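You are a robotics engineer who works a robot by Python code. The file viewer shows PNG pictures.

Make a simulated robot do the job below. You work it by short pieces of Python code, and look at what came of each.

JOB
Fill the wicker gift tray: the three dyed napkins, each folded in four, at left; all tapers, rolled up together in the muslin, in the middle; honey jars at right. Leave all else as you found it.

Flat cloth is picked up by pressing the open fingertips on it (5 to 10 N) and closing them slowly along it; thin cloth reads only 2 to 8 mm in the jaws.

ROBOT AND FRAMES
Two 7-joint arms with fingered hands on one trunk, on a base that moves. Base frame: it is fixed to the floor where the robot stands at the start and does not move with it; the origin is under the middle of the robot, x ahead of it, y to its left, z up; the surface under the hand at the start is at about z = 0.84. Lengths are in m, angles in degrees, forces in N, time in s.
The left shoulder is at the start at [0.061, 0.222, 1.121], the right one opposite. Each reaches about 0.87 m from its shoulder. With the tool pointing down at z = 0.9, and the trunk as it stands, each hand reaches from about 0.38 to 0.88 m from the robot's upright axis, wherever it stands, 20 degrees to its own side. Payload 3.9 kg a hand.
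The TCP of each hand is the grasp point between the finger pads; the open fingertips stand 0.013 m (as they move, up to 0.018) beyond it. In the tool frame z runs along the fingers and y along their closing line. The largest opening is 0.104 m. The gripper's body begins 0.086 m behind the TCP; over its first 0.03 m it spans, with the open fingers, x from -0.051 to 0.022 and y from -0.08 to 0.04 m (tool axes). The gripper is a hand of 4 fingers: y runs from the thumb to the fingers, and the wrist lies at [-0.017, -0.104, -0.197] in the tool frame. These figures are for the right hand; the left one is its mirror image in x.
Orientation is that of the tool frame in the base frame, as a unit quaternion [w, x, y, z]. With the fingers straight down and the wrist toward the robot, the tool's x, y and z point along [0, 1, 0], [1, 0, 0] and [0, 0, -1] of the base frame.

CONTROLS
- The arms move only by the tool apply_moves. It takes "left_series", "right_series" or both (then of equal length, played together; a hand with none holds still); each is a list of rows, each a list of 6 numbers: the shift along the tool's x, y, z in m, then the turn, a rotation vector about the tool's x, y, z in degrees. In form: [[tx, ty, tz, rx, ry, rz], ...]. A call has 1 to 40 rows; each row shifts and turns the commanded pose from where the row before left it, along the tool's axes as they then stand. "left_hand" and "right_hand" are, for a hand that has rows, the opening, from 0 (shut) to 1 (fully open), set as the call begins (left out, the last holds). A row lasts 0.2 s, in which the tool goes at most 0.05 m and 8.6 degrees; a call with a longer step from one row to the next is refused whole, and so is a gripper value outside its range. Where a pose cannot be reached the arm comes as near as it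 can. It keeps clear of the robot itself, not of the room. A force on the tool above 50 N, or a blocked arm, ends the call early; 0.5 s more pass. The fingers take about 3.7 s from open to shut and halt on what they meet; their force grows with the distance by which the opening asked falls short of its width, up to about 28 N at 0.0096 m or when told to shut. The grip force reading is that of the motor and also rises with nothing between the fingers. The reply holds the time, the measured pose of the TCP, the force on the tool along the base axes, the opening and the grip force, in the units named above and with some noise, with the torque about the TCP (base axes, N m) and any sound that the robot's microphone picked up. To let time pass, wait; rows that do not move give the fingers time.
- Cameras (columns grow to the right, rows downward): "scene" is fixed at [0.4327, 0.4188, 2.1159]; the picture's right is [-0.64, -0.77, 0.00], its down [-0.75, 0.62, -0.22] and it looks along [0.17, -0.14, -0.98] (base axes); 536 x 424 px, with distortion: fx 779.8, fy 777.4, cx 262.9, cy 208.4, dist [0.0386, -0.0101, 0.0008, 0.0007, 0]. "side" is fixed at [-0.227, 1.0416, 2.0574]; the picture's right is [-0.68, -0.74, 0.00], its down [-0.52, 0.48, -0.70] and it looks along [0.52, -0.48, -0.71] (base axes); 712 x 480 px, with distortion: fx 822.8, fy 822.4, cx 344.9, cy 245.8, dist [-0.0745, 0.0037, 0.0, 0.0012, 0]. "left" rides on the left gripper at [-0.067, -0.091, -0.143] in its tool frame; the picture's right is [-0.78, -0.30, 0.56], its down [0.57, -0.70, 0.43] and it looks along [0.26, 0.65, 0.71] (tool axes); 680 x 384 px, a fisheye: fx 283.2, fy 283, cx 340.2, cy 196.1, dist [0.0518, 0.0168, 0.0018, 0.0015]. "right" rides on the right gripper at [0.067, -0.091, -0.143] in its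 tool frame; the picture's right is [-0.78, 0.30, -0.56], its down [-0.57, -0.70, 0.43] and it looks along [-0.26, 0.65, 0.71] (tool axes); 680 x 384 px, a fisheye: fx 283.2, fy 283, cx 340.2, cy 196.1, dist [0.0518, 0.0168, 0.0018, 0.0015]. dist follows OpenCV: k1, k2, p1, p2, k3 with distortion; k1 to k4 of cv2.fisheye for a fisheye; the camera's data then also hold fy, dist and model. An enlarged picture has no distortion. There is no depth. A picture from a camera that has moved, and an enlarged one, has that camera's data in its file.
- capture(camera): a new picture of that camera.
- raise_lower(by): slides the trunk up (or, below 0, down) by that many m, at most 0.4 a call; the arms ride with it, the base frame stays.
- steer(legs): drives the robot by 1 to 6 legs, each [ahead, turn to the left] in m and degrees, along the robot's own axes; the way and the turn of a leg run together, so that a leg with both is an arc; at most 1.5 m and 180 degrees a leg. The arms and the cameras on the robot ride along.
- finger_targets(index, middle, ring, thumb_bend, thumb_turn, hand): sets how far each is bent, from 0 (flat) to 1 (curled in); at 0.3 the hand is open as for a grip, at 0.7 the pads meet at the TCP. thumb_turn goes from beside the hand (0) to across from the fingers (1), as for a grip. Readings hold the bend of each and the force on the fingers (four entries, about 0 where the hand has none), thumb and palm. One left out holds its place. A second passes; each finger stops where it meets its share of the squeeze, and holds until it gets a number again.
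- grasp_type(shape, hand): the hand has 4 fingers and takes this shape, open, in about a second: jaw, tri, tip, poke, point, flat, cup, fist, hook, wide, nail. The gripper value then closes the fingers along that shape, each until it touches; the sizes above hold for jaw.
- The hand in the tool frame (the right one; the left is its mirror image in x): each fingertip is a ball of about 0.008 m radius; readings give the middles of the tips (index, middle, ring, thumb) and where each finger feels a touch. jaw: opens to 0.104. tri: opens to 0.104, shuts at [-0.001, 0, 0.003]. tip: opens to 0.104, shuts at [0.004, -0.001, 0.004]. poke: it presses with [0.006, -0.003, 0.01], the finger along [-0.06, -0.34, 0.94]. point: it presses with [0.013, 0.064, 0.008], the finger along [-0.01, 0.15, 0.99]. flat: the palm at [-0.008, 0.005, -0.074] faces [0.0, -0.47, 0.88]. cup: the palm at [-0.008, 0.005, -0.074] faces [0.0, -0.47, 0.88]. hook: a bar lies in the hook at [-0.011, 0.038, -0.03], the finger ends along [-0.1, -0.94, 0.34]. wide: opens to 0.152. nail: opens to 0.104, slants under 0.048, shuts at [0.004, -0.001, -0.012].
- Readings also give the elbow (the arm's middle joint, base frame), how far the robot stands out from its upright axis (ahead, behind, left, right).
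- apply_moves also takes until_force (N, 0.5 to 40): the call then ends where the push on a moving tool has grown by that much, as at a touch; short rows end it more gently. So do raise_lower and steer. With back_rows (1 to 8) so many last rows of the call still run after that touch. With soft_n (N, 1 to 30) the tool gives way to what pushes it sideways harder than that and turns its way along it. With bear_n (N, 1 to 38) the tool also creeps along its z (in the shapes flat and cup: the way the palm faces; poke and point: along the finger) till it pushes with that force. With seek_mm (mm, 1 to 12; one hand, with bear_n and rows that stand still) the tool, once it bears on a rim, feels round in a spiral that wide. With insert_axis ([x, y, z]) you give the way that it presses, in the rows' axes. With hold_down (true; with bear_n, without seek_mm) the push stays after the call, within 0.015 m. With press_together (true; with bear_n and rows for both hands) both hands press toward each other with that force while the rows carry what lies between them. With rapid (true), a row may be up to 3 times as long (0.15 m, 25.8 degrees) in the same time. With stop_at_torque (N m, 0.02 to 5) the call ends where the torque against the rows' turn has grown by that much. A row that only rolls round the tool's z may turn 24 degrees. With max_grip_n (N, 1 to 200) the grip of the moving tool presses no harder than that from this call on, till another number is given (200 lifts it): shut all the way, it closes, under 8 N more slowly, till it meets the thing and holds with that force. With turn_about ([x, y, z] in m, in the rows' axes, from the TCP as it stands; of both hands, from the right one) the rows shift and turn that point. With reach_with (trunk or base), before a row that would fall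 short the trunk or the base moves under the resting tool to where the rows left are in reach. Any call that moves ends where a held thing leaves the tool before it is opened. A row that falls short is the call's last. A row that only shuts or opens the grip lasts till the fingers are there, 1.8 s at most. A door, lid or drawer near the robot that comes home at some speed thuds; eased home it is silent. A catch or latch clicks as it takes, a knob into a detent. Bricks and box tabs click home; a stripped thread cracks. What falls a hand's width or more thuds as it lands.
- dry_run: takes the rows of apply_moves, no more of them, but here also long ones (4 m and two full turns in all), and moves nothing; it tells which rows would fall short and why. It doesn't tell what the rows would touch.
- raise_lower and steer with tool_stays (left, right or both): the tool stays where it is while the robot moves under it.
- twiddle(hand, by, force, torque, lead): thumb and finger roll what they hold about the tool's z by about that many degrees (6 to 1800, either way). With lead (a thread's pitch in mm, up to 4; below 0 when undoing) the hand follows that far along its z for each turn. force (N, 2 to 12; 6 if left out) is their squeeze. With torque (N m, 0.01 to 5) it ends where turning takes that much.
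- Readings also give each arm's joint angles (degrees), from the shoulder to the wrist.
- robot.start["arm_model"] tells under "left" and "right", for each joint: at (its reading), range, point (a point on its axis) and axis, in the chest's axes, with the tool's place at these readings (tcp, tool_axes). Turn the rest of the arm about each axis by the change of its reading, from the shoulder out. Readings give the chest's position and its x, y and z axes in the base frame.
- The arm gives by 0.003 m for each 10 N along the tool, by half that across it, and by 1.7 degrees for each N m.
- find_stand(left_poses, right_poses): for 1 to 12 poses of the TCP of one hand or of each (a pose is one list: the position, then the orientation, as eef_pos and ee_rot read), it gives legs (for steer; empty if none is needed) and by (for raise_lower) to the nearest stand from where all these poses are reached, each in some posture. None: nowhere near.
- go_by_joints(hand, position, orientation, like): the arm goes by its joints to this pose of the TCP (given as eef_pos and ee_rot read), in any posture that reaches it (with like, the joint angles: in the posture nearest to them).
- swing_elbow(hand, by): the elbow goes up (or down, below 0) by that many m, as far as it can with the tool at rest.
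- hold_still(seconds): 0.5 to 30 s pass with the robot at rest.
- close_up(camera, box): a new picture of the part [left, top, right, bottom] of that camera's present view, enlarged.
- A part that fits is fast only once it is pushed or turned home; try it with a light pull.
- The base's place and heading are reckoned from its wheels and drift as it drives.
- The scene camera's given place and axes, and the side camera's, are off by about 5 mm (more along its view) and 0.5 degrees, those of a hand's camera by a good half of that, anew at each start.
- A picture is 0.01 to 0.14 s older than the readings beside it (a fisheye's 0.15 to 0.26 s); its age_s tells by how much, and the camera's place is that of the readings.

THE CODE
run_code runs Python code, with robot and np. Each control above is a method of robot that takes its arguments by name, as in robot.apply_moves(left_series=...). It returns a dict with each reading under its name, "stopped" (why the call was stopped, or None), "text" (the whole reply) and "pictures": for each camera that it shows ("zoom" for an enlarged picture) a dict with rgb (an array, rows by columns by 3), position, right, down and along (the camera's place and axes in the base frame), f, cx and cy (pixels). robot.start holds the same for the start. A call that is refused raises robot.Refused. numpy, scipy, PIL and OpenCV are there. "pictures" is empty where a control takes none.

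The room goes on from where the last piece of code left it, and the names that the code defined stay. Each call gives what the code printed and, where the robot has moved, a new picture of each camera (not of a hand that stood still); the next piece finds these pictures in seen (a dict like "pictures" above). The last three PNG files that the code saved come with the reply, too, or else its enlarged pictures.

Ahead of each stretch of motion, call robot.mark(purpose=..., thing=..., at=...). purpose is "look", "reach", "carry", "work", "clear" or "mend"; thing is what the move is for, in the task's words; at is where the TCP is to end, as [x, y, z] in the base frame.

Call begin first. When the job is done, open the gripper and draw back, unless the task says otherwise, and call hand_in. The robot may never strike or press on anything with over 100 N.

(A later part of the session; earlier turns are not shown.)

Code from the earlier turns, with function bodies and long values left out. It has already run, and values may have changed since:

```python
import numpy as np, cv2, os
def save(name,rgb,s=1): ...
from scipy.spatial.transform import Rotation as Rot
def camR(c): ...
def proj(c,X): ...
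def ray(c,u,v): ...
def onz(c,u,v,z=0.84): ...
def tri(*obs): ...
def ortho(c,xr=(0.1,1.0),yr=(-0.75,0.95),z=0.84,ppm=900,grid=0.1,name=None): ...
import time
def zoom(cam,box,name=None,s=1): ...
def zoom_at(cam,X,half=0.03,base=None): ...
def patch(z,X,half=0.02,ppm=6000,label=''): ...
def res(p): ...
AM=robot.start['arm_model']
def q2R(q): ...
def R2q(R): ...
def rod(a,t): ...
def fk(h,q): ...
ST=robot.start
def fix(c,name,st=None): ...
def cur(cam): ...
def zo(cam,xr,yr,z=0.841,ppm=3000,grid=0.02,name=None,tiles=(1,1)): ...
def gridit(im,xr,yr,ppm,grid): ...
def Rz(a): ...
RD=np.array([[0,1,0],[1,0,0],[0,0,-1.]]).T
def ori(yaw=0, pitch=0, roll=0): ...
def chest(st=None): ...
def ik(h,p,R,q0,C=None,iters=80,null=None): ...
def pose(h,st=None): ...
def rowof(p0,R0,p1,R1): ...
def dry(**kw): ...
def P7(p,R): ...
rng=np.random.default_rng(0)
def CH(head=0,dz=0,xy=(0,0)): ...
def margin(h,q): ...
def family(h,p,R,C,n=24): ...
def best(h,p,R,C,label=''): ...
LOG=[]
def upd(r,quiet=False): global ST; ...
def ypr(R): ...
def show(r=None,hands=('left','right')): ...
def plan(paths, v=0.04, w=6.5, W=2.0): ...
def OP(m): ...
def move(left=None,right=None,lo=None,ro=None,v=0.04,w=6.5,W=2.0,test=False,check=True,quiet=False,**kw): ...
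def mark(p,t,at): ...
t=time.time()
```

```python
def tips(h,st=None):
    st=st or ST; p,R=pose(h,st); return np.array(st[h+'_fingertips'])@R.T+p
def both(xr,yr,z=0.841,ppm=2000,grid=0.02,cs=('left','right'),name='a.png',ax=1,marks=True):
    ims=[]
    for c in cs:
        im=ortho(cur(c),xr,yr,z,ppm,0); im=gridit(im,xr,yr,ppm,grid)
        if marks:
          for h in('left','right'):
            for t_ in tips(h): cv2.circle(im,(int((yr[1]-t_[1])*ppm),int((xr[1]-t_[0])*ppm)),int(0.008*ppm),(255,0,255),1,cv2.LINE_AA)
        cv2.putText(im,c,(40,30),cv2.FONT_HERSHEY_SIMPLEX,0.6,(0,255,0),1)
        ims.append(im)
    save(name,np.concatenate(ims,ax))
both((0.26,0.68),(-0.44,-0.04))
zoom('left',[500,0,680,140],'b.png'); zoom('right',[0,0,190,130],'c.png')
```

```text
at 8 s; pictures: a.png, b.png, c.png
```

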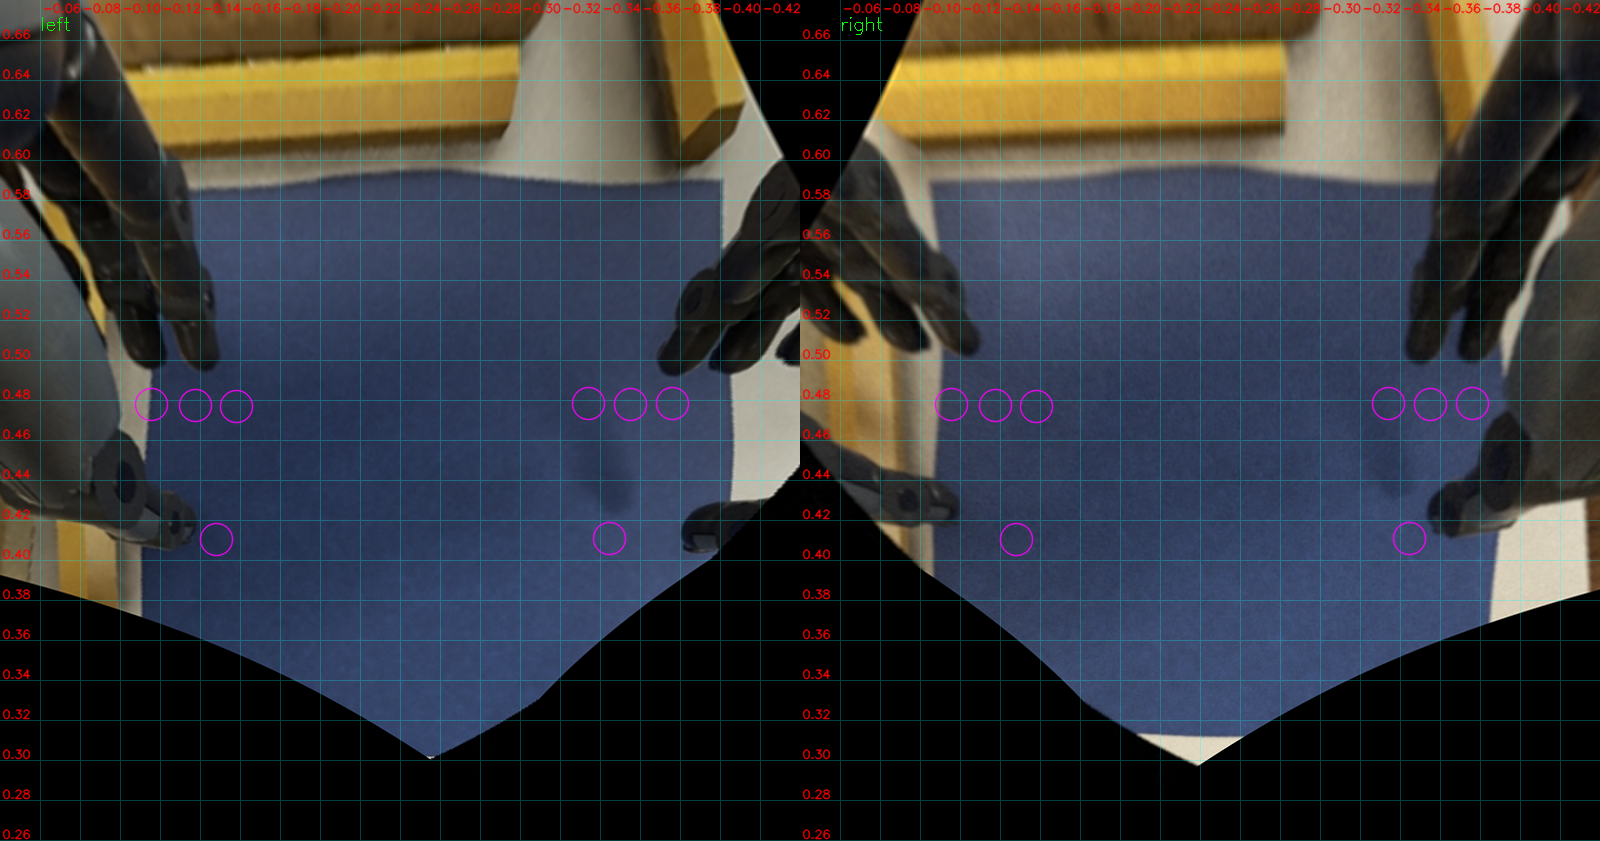

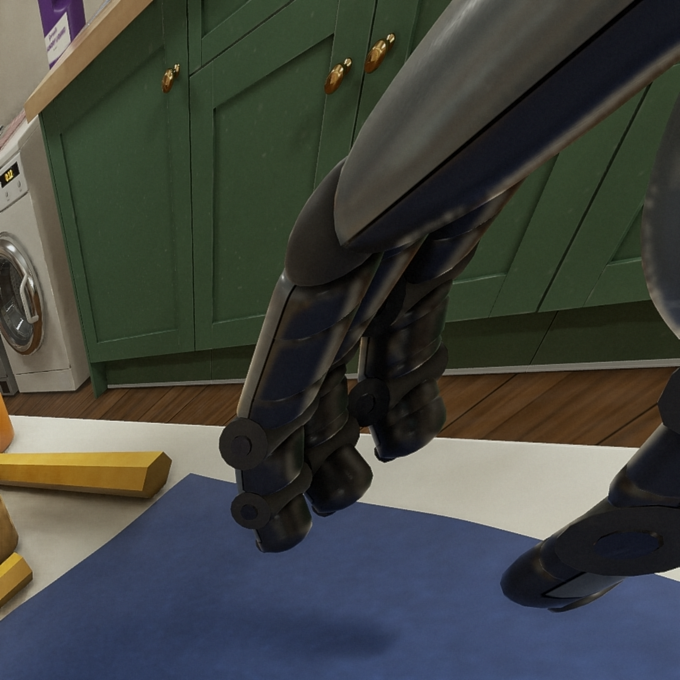

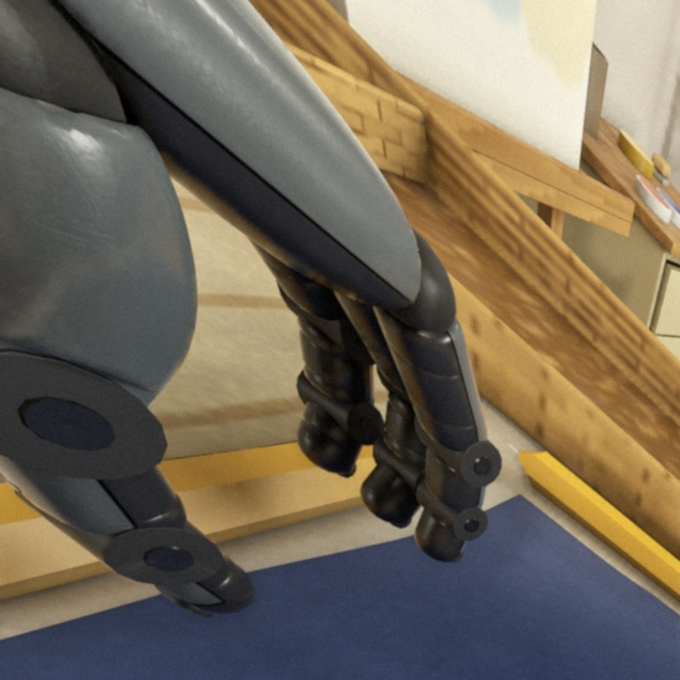

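```python
move(left=[((0.4445,-0.152,0.860),ori(0,-1.5))],right=[((0.446,-0.347,0.860),ori(0,-1.5))],v=0.015)
Z6=[0,0,0,0,0,0]
mark('work','blue napkin',(0.445,-0.152,0.853))
r=upd(robot.apply_moves(left_series=[Z6]*5,right_series=[Z6]*5,bear_n=7))
print(r['text'])
```

```text
t 9.5 stopped: None base [-0.0, 0.0014, 0.1] chest z 1.2687
  left [ 0.4441 -0.1516  0.8591] ypr [ 0.  -1.3 -0.3] F [ 0.   0.3 -0.1] open 0.0501 grip 0.0 ff [0.0, 0.0, 0.1, 0.1, 0.0, 0.0] 
      q [ 26   0 -70  88 -13 -87  78] elbow [0.21 0.19 1.01]
  right [ 0.4464 -0.3477  0.8599] ypr [-0.2 -1.4 -0.4] F [0.2 0.1 0.2] open 0.0498 grip 0.0 ff [0.0, 0.0, 0.0, 0.1, 0.0, 0.0] 
      q [  47   97  -83  116 -148   28 -106] elbow [ 0.15 -0.5   1.31]
  | left joints allow a turn about the tool's z of: [180.0, -10.0]
  | right joints allow a turn about the tool's z of: [330.0, -10.0]
t 11.0 stopped: None base [-0.0, 0.0014, 0.1] chest z 1.269
  left [ 0.4441 -0.1517  0.8555] ypr [ 0.  -1.3 -0.2] F [-0.1  0.1  6.1] open 0.0501 grip 0.0 ff [0.1, 0.1, 0.0, 0.1, 3.5, 0.0] 
      q [ 26   0 -70  87 -13 -86  78] elbow [0.21 0.18 1.01]
  right [ 0.4462 -0.3476  0.8544] ypr [ 0.  -1.2 -0.4] F [0.  0.  8.4] open 0.0498 grip 0.1 ff [0.0, 0.0, 0.0, 0.0, 1.2, 0.0] 
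      q [  46   96  -83  116 -149   27 -106] elbow [ 0.15 -0.5   1.3 ]
  | left joints allow a turn about the tool's z of: [180.0, -10.0]
  | right joints allow a turn about the tool's z of: [340.0, -10.0]
time: 11.0
left_eef_pos: [0.4441, -0.1517, 0.8555]
left_ee_rot: [0.009, 0.707, 0.707, 0.007]
left_contact_force: [-0.1, 0.1, 6.1]
left_mean force: [0.02, 0.2, 4.95]
left_torque: [-0.03, 0.23, -0.01]
left_opening: 0.0501
left_finger_force: 0.0
left_shape: jaw
left_bend: [0.51, 0.51, 0.51, 0.5, 1.0]
left_finger forces: [0.1, 0.1, 0.0, 0.1, 3.5, 0.0]
left_fingertips: [[-0.0098, 0.0324, 0.0037], [0.0111, 0.0325, 0.0042], [0.0329, 0.0332, 0.0004], [-0.0003, -0.0339, 0.0021]]
left_touch: [-, -, -, [-0.0041, -0.0387, 0.0123]]
left_joint angles: [26.3, -0.1, -69.9, 87.4, -13.3, -86.1, 78.0]
left_elbow: [0.2071, 0.185, 1.0128]
right_eef_pos: [0.4462, -0.3476, 0.8544]
right_ee_rot: [0.01, 0.707, 0.707, 0.005]
right_contact_force: [0.0, 0.0, 8.4]
right_mean force: [0.01, -0.02, 4.47]
right_torque: [-0.04, 0.28, -0.02]
right_opening: 0.0498
right_finger_force: 0.1
right_shape: jaw
right_bend: [0.51, 0.5, 0.51, 0.51, 1.0]
right_finger forces: [0.0, 0.0, 0.0, 0.0, 1.2, 0.0]
right_fingertips: [[0.0097, 0.0329, 0.004], [-0.0113, 0.0323, 0.0041], [-0.0324, 0.0329, 0.0012], [-0.0008, -0.0348, 0.0027]]
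right_touch: [-, -, -, [0.0041, -0.038, 0.0137]]
right_joint angles: [46.2, 95.5, -83.0, 115.5, -148.8, 27.4, -105.9]
right_elbow: [0.151, -0.5028, 1.302]
left joints allow a turn about the tool's z of: [180.0, -10.0]
right joints allow a turn about the tool's z of: [340.0, -10.0]
trunk travel left (down, up): [-0.722, 0.218]
robot x, y, heading: [-0.0, 0.0014, 0.1]
stands out: [0.52, 0.24, 0.29, 0.57]
chest position: [-0.0011, 0.0006, 1.269]
chest axes: [[1.0, 0.0, 0.0011], [0.0, 1.0, -0.0006], [-0.0011, 0.0006, 1.0]]
at 11 s; pictures: scene, right, left, side
```

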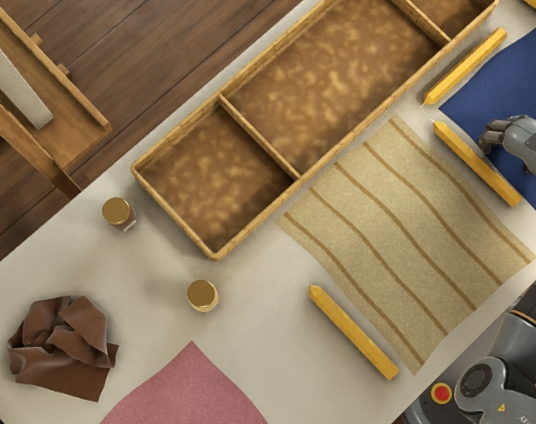

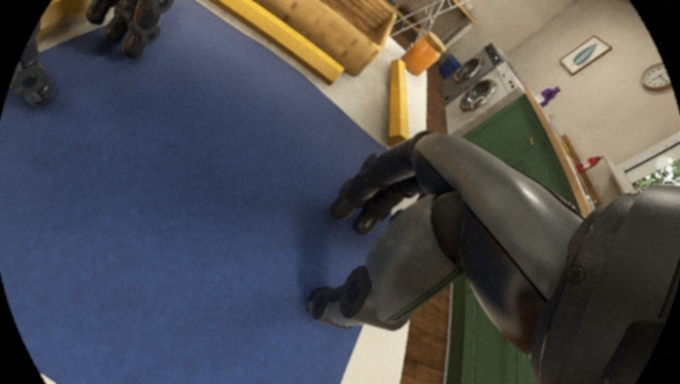

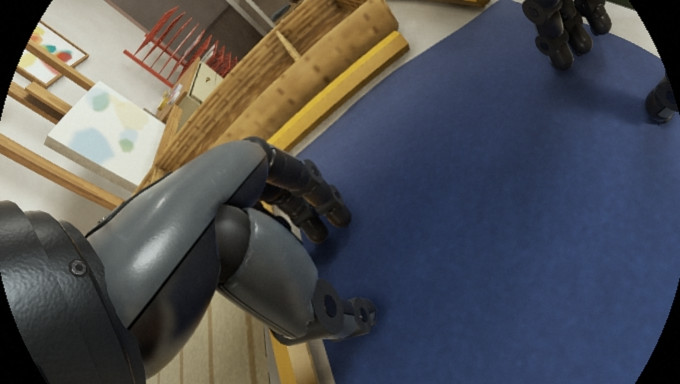

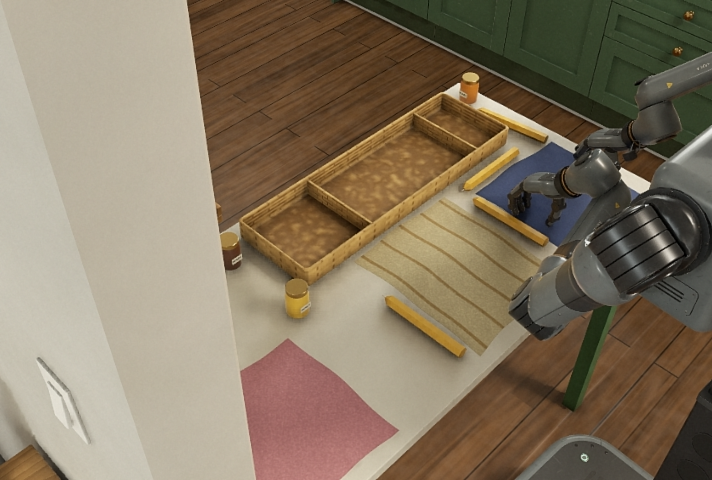

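```python
def ft(h):
    F=np.array(ST[h+'_contact_force']);T=np.array(ST[h+'_torque']); p,R=pose(h); Ft=R.T@F; Tt=R.T@T
    print(h,'F',F,'T',T,'cop(tool x,y)',np.round([-Tt[1]/Ft[2],Tt[0]/Ft[2]],4) if abs(Ft[2])>1 else None,'touch',ST.get(h+'_touch'),ST[h+'_finger forces'])
rows=[[0,0,0,1.25,0,0]]*2+[Z6]*3
r=upd(robot.apply_moves(left_series=rows,right_series=rows,bear_n=7)); ft('left');ft('right')
```

```text
t 12.3 stopped: None base [-0.0, 0.0014, 0.1] chest z 1.269
  left [ 0.4443 -0.1515  0.8554] ypr [-0.1  0.6 -0.4] F [0.1 0.2 6.7] open 0.0501 grip 0.1 ff [0.0, 0.0, 0.0, 0.0, 0.0, 0.1] 
      q [ 26   0 -69  87 -12 -86  77] elbow [0.21 0.18 1.01]
  right [ 0.4467 -0.3472  0.8543] ypr [-0.   0.3 -0.2] F [-0.4  0.3  6.8] open 0.0498 grip 0.0 ff [0.0, 0.0, 0.0, 0.0, 0.1, 0.0] 
      q [  48   95  -84  114 -144   27 -110] elbow [ 0.15 -0.5   1.3 ]
  | left joints allow a turn about the tool's z of: [170.0, -10.0]
  | right joints allow a turn about the tool's z of: [340.0, -10.0]
left F [0.1 0.2 6.7] T [-0.05 -0.22  0.02] cop(tool x,y) [-0.0074  0.0329] touch None [0.0, 0.0, 0.0, 0.0, 0.0, 0.1]
right F [-0.4  0.3  6.8] T [ 0.06 -0.23  0.03] cop(tool x,y) [0.0088 0.0338] touch None [0.0, 0.0, 0.0, 0.0, 0.1, 0.0]
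at 12 s; pictures: scene, side
```

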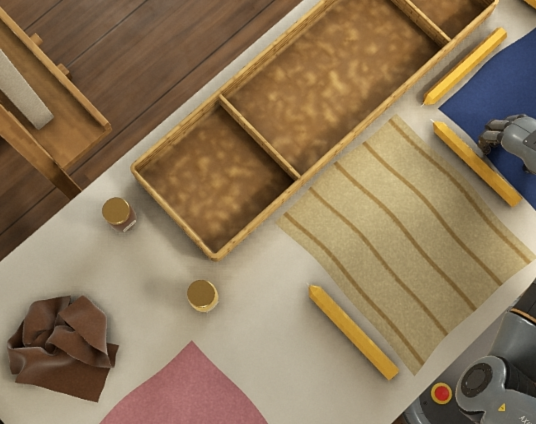

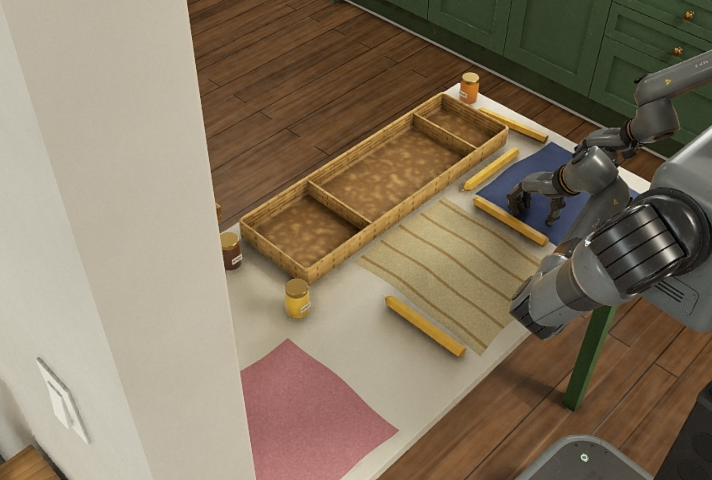

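```python
rows=[[0,0,0,-1.15,0,0]]+[Z6]*2
r=upd(robot.apply_moves(left_series=rows,right_series=rows,bear_n=8)); ft('left');ft('right')
r=upd(robot.apply_moves(left_series=[Z6]*10,right_series=[Z6]*10,left_hand=0,right_hand=0,bear_n=8)); ft('left');ft('right')
print(ST['left_fingertips'],ST['right_fingertips'])
zoom('left',[270,160,430,340],'a.png'); zoom('right',[250,160,410,340],'b.png'); zoom('side',[465,125,640,265],'c.png',1.5)
```

```text
t 13.2 stopped: None base [-0.0, 0.0014, 0.1] chest z 1.269
  left [ 0.444  -0.1518  0.8553] ypr [-0.2 -0.  -0.3] F [ 0.2 -0.2  7. ] open 0.0501 grip 0.0 ff [0.0, 0.0, 0.0, 0.0, 0.3, 0.0] 
      q [ 26   0 -69  87 -12 -86  77] elbow [0.21 0.18 1.01]
  right [ 0.4464 -0.347   0.854 ] ypr [ 0.2 -0.3 -0.5] F [-0.4 -0.4  8.7] open 0.0498 grip 0.1 ff [0.0, 0.1, 0.0, 0.0, 0.1, 0.0] 
      q [  47   95  -84  115 -146   27 -108] elbow [ 0.15 -0.5   1.3 ]
  | left joints allow a turn about the tool's z of: [170.0, -10.0]
  | right joints allow a turn about the tool's z of: [340.0, -10.0]
left F [ 0.2 -0.2  7. ] T [-0.05  0.16 -0.01] cop(tool x,y) [-0.0072 -0.0228] touch [None, None, None, [-0.0043, -0.0389, 0.0126]] [0.0, 0.0, 0.0, 0.0, 0.3, 0.0]
right F [-0.4 -0.4  8.7] T [-0.05  0.04 -0.05] cop(tool x,y) [-0.0058 -0.0047] touch None [0.0, 0.1, 0.0, 0.0, 0.1, 0.0]
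t 18.3 stopped: None base [-0.0, 0.0014, 0.1] chest z 1.2688
  left [ 0.444  -0.1519  0.8572] ypr [-0.2 -0.3 -0.3] F [-1.3  0.3  7.1] open 0.0 grip 27.9 ff [0.1, 0.0, 0.0, 0.1, 0.0, 0.0] 
      q [ 26   0 -69  88 -12 -86  77] elbow [0.21 0.18 1.01]
  right [ 0.4459 -0.3466  0.8526] ypr [ 0.2 -0.2 -0.4] F [-0.8 -0.1  8. ] open 0.0 grip 27.9 ff [0.0, 0.0, 0.0, 0.0, 0.0, 0.0] 
      q [  47   95  -84  115 -147   27 -108] elbow [ 0.15 -0.5   1.3 ]
  | left joints allow a turn about the tool's z of: [170.0, -10.0]
  | right joints allow a turn about the tool's z of: [340.0, -10.0]
left F [-1.3  0.3  7.1] T [-0.04  0.03 -0.01] cop(tool x,y) [-0.0056 -0.0042] touch None [0.1, 0.0, 0.0, 0.1, 0.0, 0.0]
right F [-0.8 -0.1  8. ] T [0.01 0.04 0.  ] cop(tool x,y) [ 0.0013 -0.005 ] touch None [0.0, 0.0, 0.0, 0.0, 0.0, 0.0]
[[-0.007, 0.002, 0.004], [0.0109, 0.0017, 0.0048], [0.0295, 0.0009, 0.0005], [-0.0001, -0.0125, 0.0041]] [[0.0066, -0.0021, 0.0022], [-0.0109, -0.0028, 0.0022], [-0.0289, -0.0002, 0.0001], [-0.0031, -0.0078, 0.0015]]
at 18 s; pictures: scene, right, left, side, a.png, b.png, c.png
```

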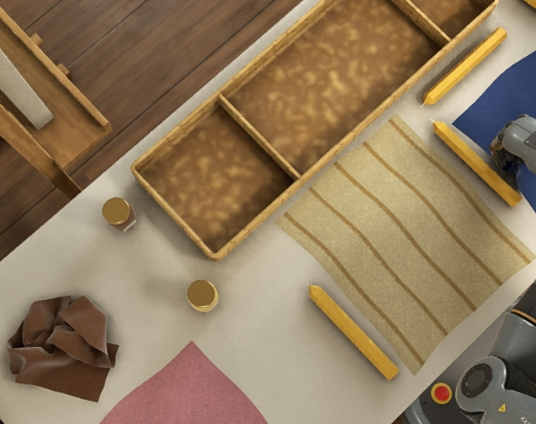

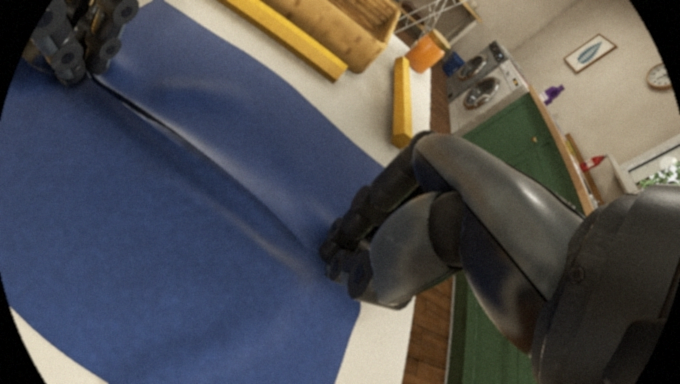

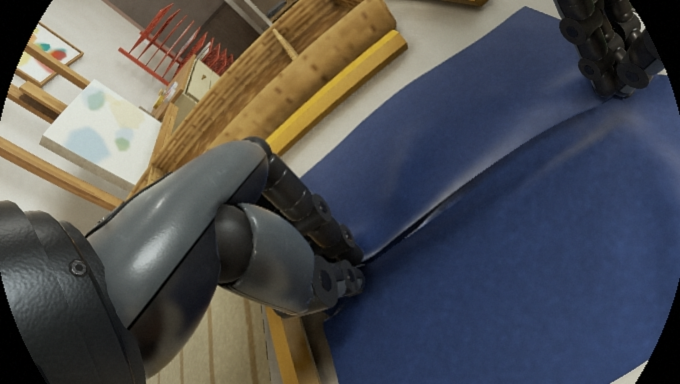

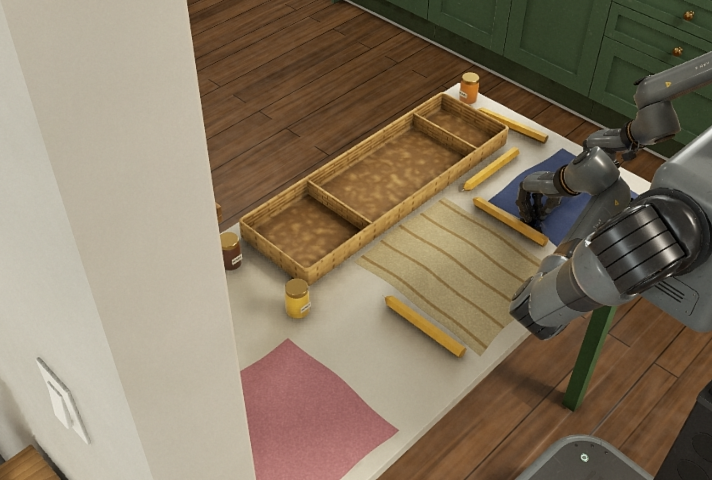

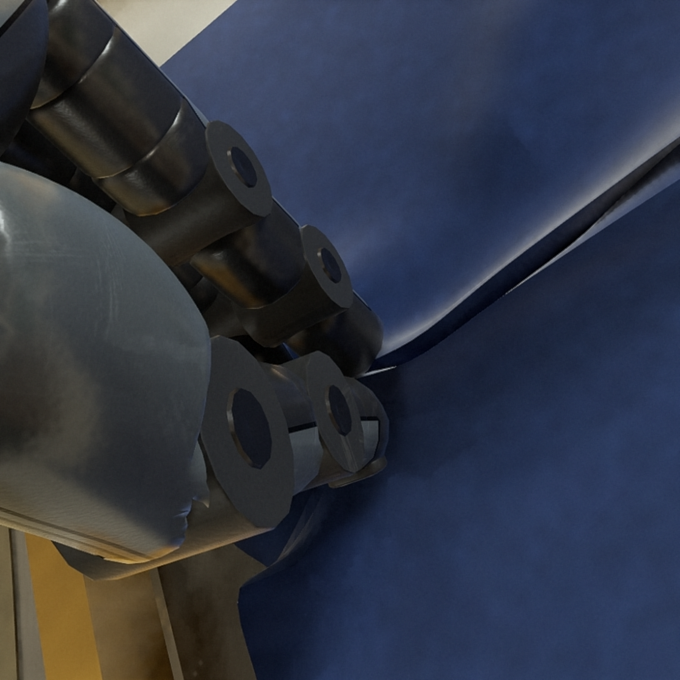

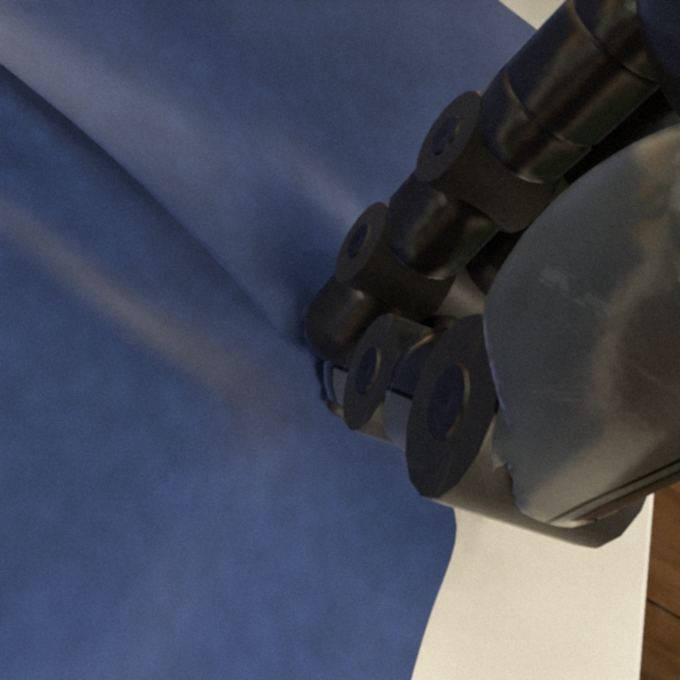

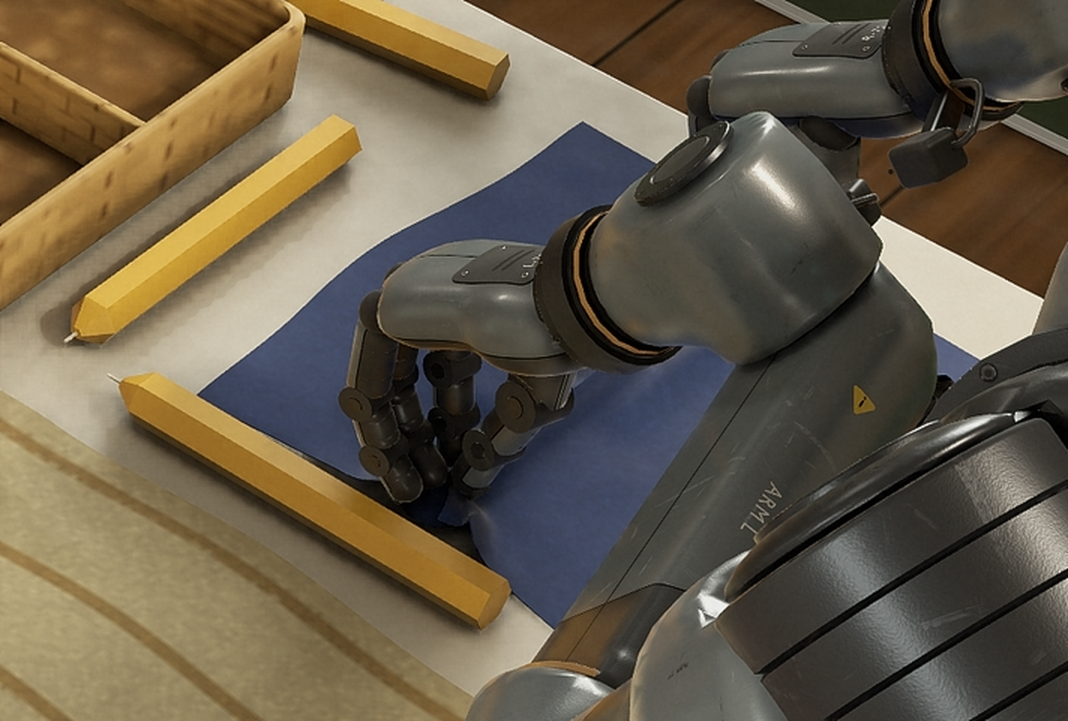

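```python
both((0.26,0.68),(-0.44,-0.04))
zoom('left',[540,20,680,140],'b.png'); zoom('right',[20,10,160,130],'c.png')
```

```text
at 18 s; pictures: a.png, b.png, c.png
```

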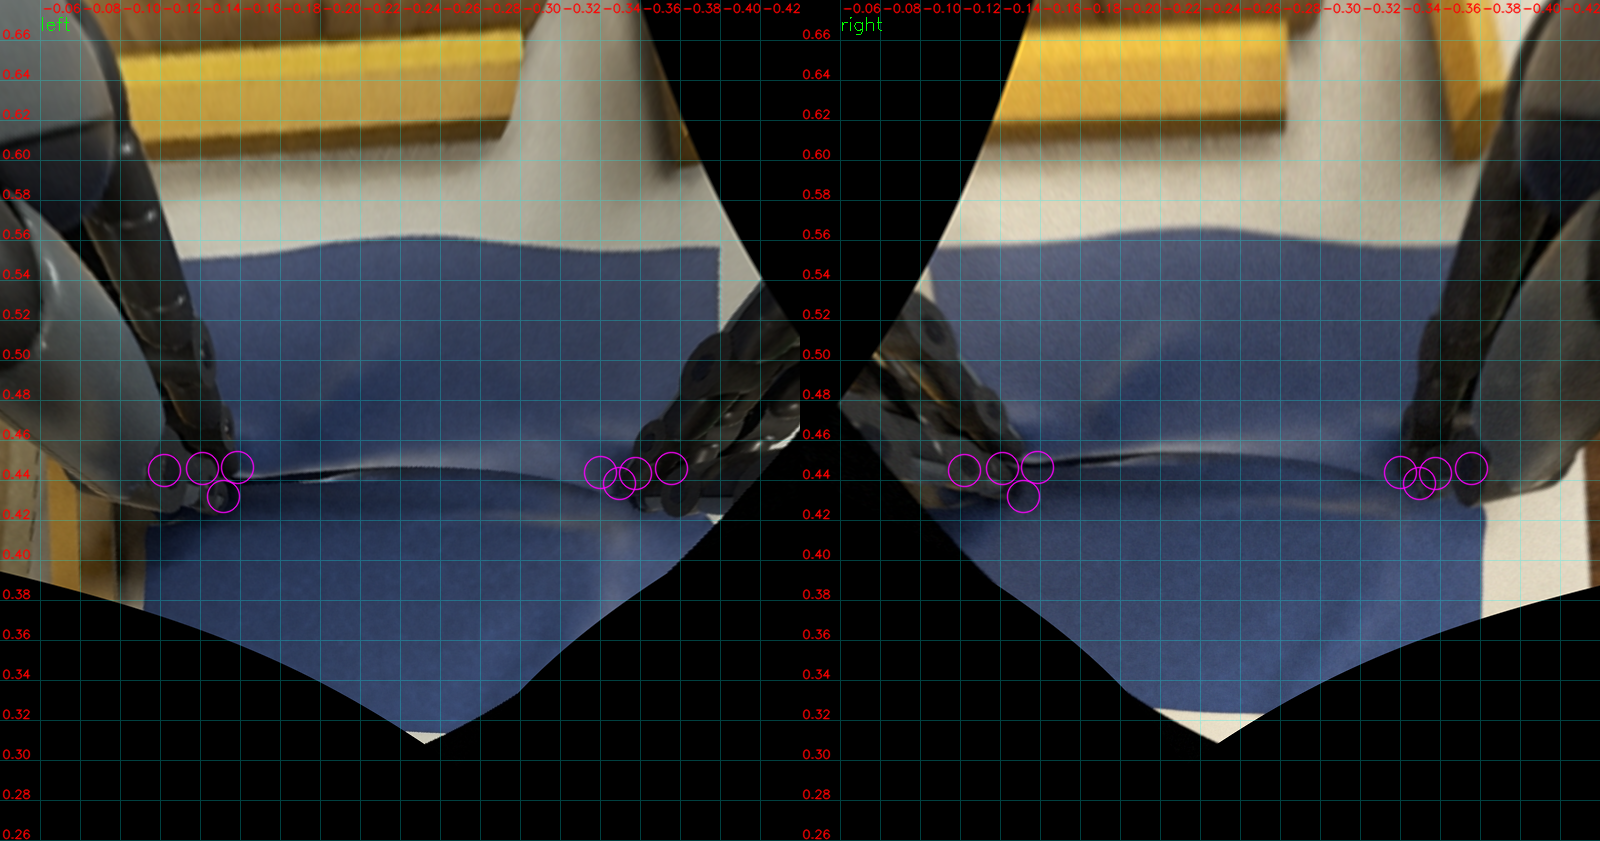

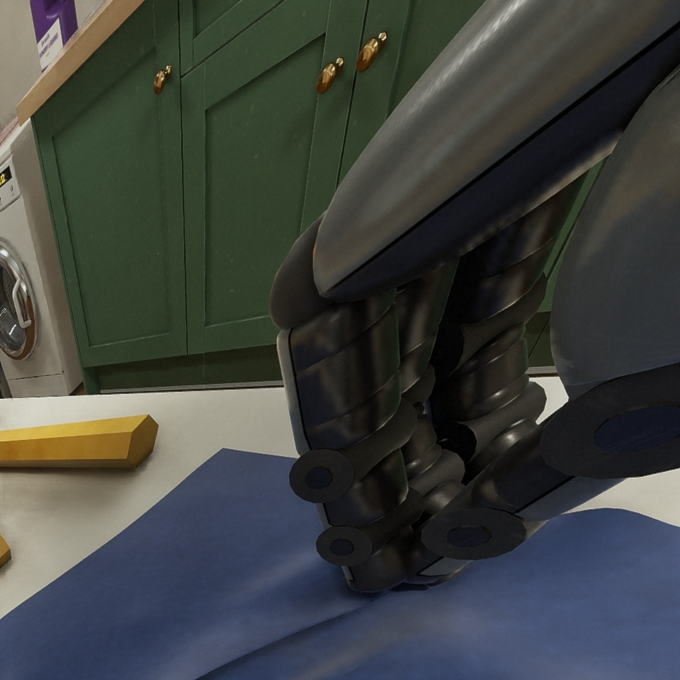

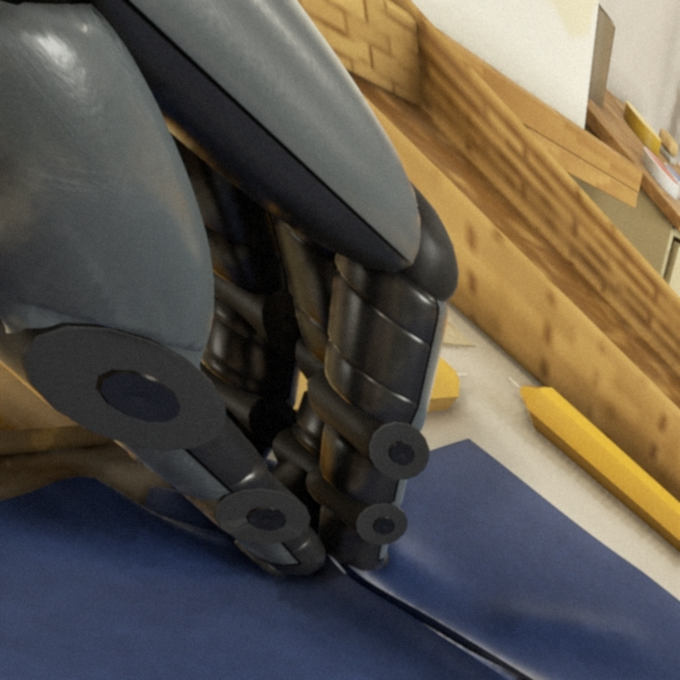

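```python
move(left=[((0.444,-0.152,0.887),ori(0,0))],right=[((0.446,-0.347,0.887),ori(0,0))],v=0.012)
print(ST['left_fingertips'],ST['right_fingertips'])
zoom('left',[520,0,680,160],'b.png'); zoom('right',[0,0,180,160],'c.png')
```

```text
t 19.9 stopped: None base [-0.0, 0.0014, 0.1] chest z 1.2686
  left [ 0.4444 -0.1517  0.8828] ypr [-0.2  0.2  0.1] F [-0.1 -0.1  0. ] open 0.0 grip 28.4 ff [0.2, 0.0, 0.0, 0.0, 0.0, 0.0] 
      q [ 27  -1 -67  91 -12 -91  74] elbow [0.21 0.18 1.02]
  right [ 0.4462 -0.348   0.8825] ypr [0.  0.  0.3] F [0.2 0.2 0. ] open 0.0006 grip 2.7 ff [0.0, 0.0, 0.1, 0.0, 0.1, 0.1] 
      q [  50  100  -84  117 -138   26 -115] elbow [ 0.14 -0.5   1.32]
  | left joints allow a turn about the tool's z of: [180.0, -10.0]
  | right joints allow a turn about the tool's z of: [330.0, -10.0]
[[-0.007, 0.002, 0.004], [0.0112, 0.0013, 0.0045], [0.0295, 0.0009, 0.0005], [-0.0001, -0.0125, 0.0041]] [[0.0072, 0.0017, 0.003], [-0.0114, 0.0018, 0.003], [-0.0305, 0.0037, -0.0005], [-0.0012, -0.0074, 0.001]]
at 21 s; pictures: scene, right, left, side, b.png, c.png
```

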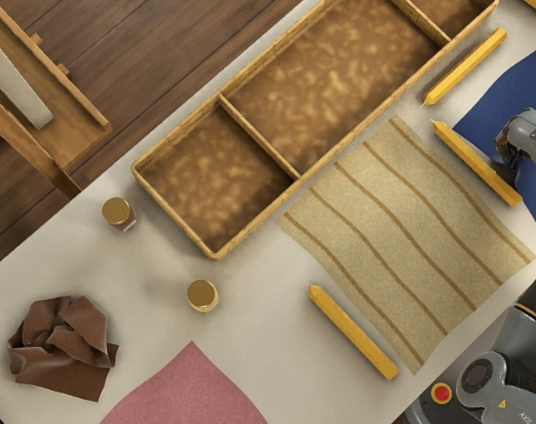

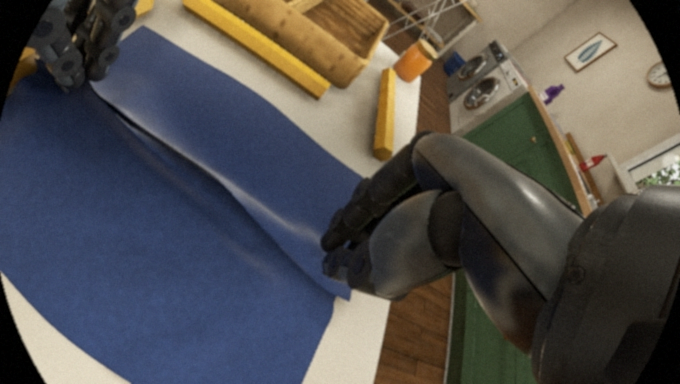

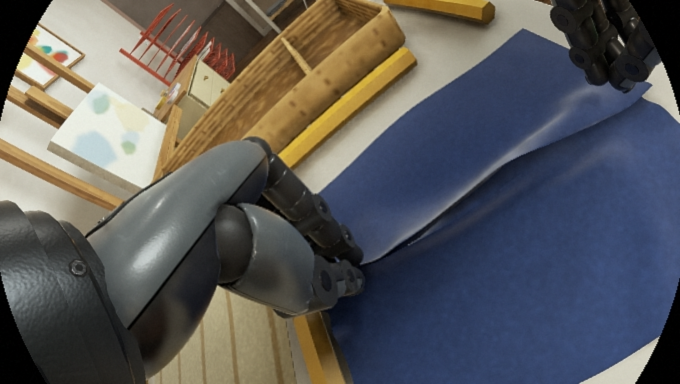

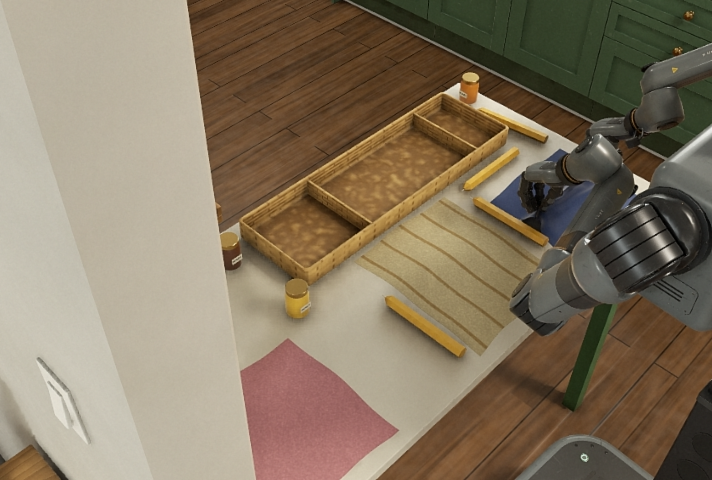

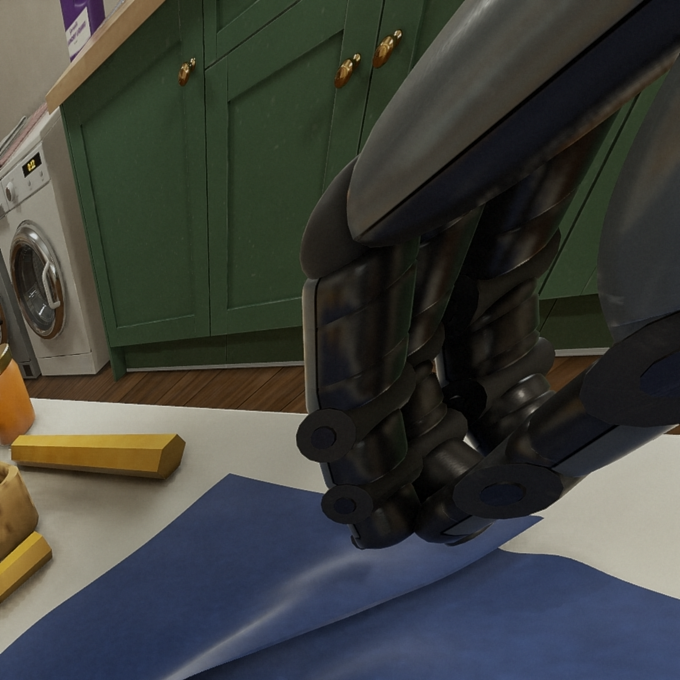

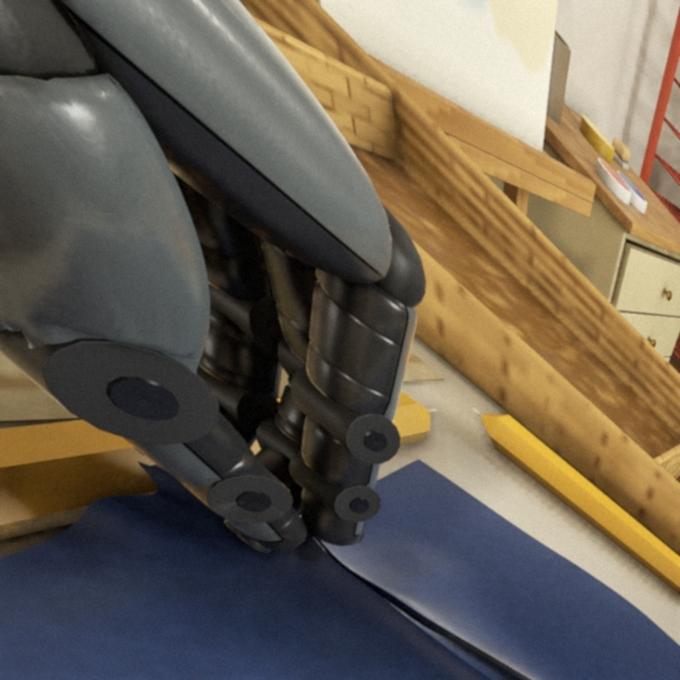

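```python
both((0.26,0.60),(-0.42,-0.08),ppm=2300)
zl=fix(zoom('left',[560,50,680,170],'b.png'),'left'); zr=fix(zoom('right',[230,190,400,340],'c.png'),'right')
```

```text
at 27 s; pictures: a.png, b.png, c.png
```

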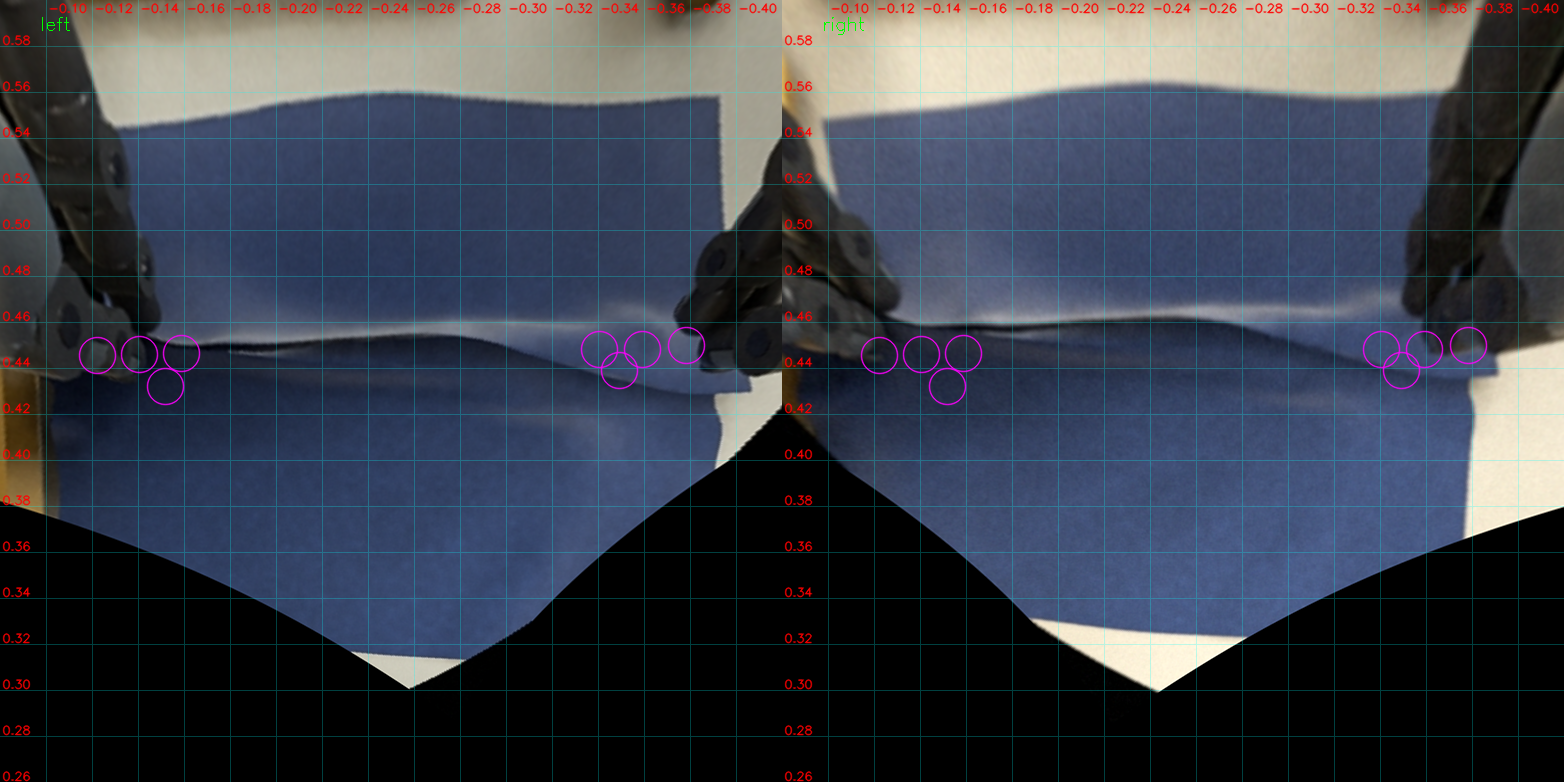

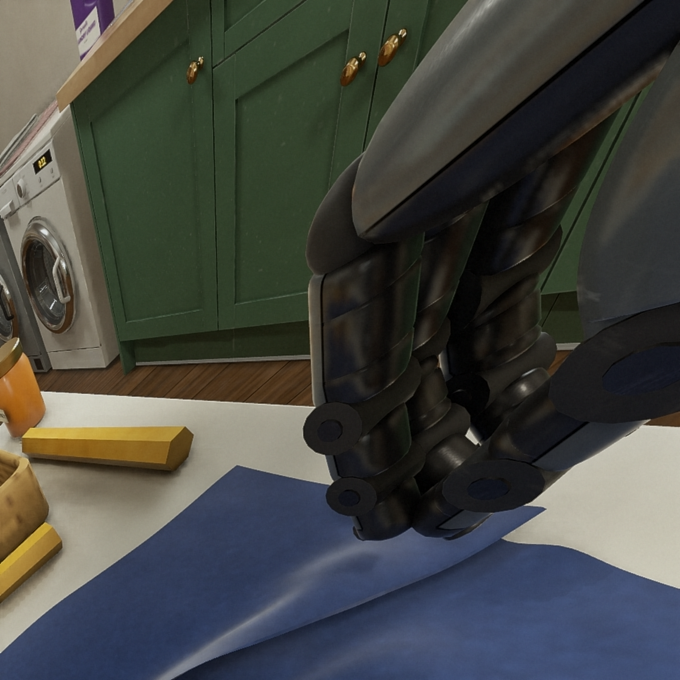

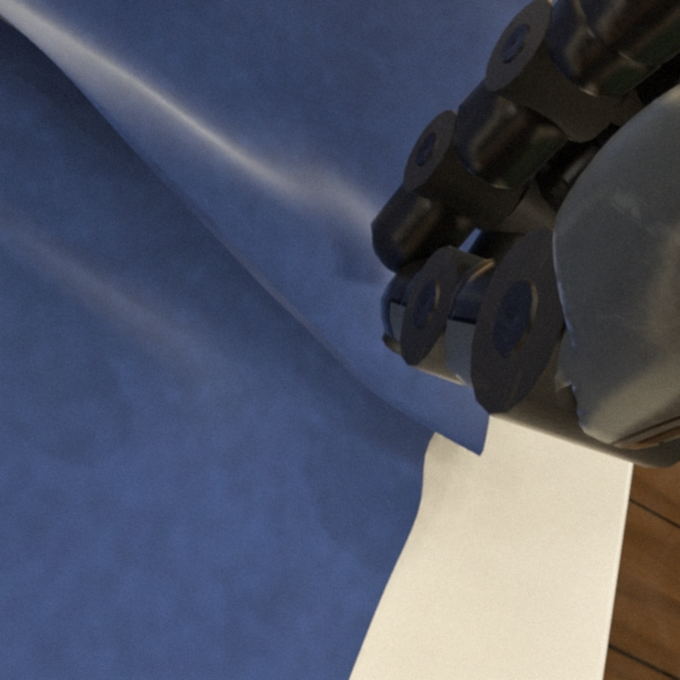

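```python
mark('mend','blue napkin',(0.434,-0.347,0.854))
upd(robot.apply_moves(right_series=[Z6]*5,right_hand=OP(0.048)),True)
move(right=[((0.434,-0.347,0.858),ori(0,-0.8))],v=0.015)
r=upd(robot.apply_moves(right_series=[Z6]*5,bear_n=7)); ft('right')
zoom('left',[520,0,680,160],'b.png'); zoom('right',[230,170,420,350],'c.png')
```

```text
t 30.1 stopped: None base [-0.0, 0.0014, 0.1] chest z 1.2687
  right [ 0.4337 -0.3468  0.8585] ypr [-0.3 -0.7 -0.2] F [0.2 0.2 0. ] open 0.0474 grip 0.0 ff [0.0, 0.0, 0.1, 0.0, 0.0, 0.1] 
      q [  45   98  -82  118 -149   28 -105] elbow [ 0.14 -0.5   1.31]
  | right joints allow a turn about the tool's z of: [50.0, -10.0]
t 31.2 stopped: None base [-0.0, 0.0014, 0.1] chest z 1.2688
  left [ 0.444  -0.1517  0.8826] ypr [-0.2  0.3  0.2] F [-0.1 -0.3  0. ] open 0.0 grip 28.0 ff [0.0, 0.1, 0.1, 0.0, 0.1, 0.0] 
      q [ 27  -1 -67  91 -12 -90  74] elbow [0.21 0.18 1.02]
  right [ 0.4343 -0.3471  0.8541] ypr [-0.3 -0.4 -0.2] F [-0.8 -0.6  8. ] open 0.0486 grip 0.0 ff [0.0, 0.1, 0.0, 0.0, 0.2, 0.0] 
      q [  45   97  -82  117 -149   28 -105] elbow [ 0.15 -0.5   1.3 ]
  | right joints allow a turn about the tool's z of: [50.0, -10.0]
right F [-0.8 -0.6  8. ] T [0.   0.31 0.04] cop(tool x,y) [-0.0002 -0.0387] touch None [0.0, 0.1, 0.0, 0.0, 0.2, 0.0]
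at 31 s; pictures: scene, right, side, b.png, c.png
```

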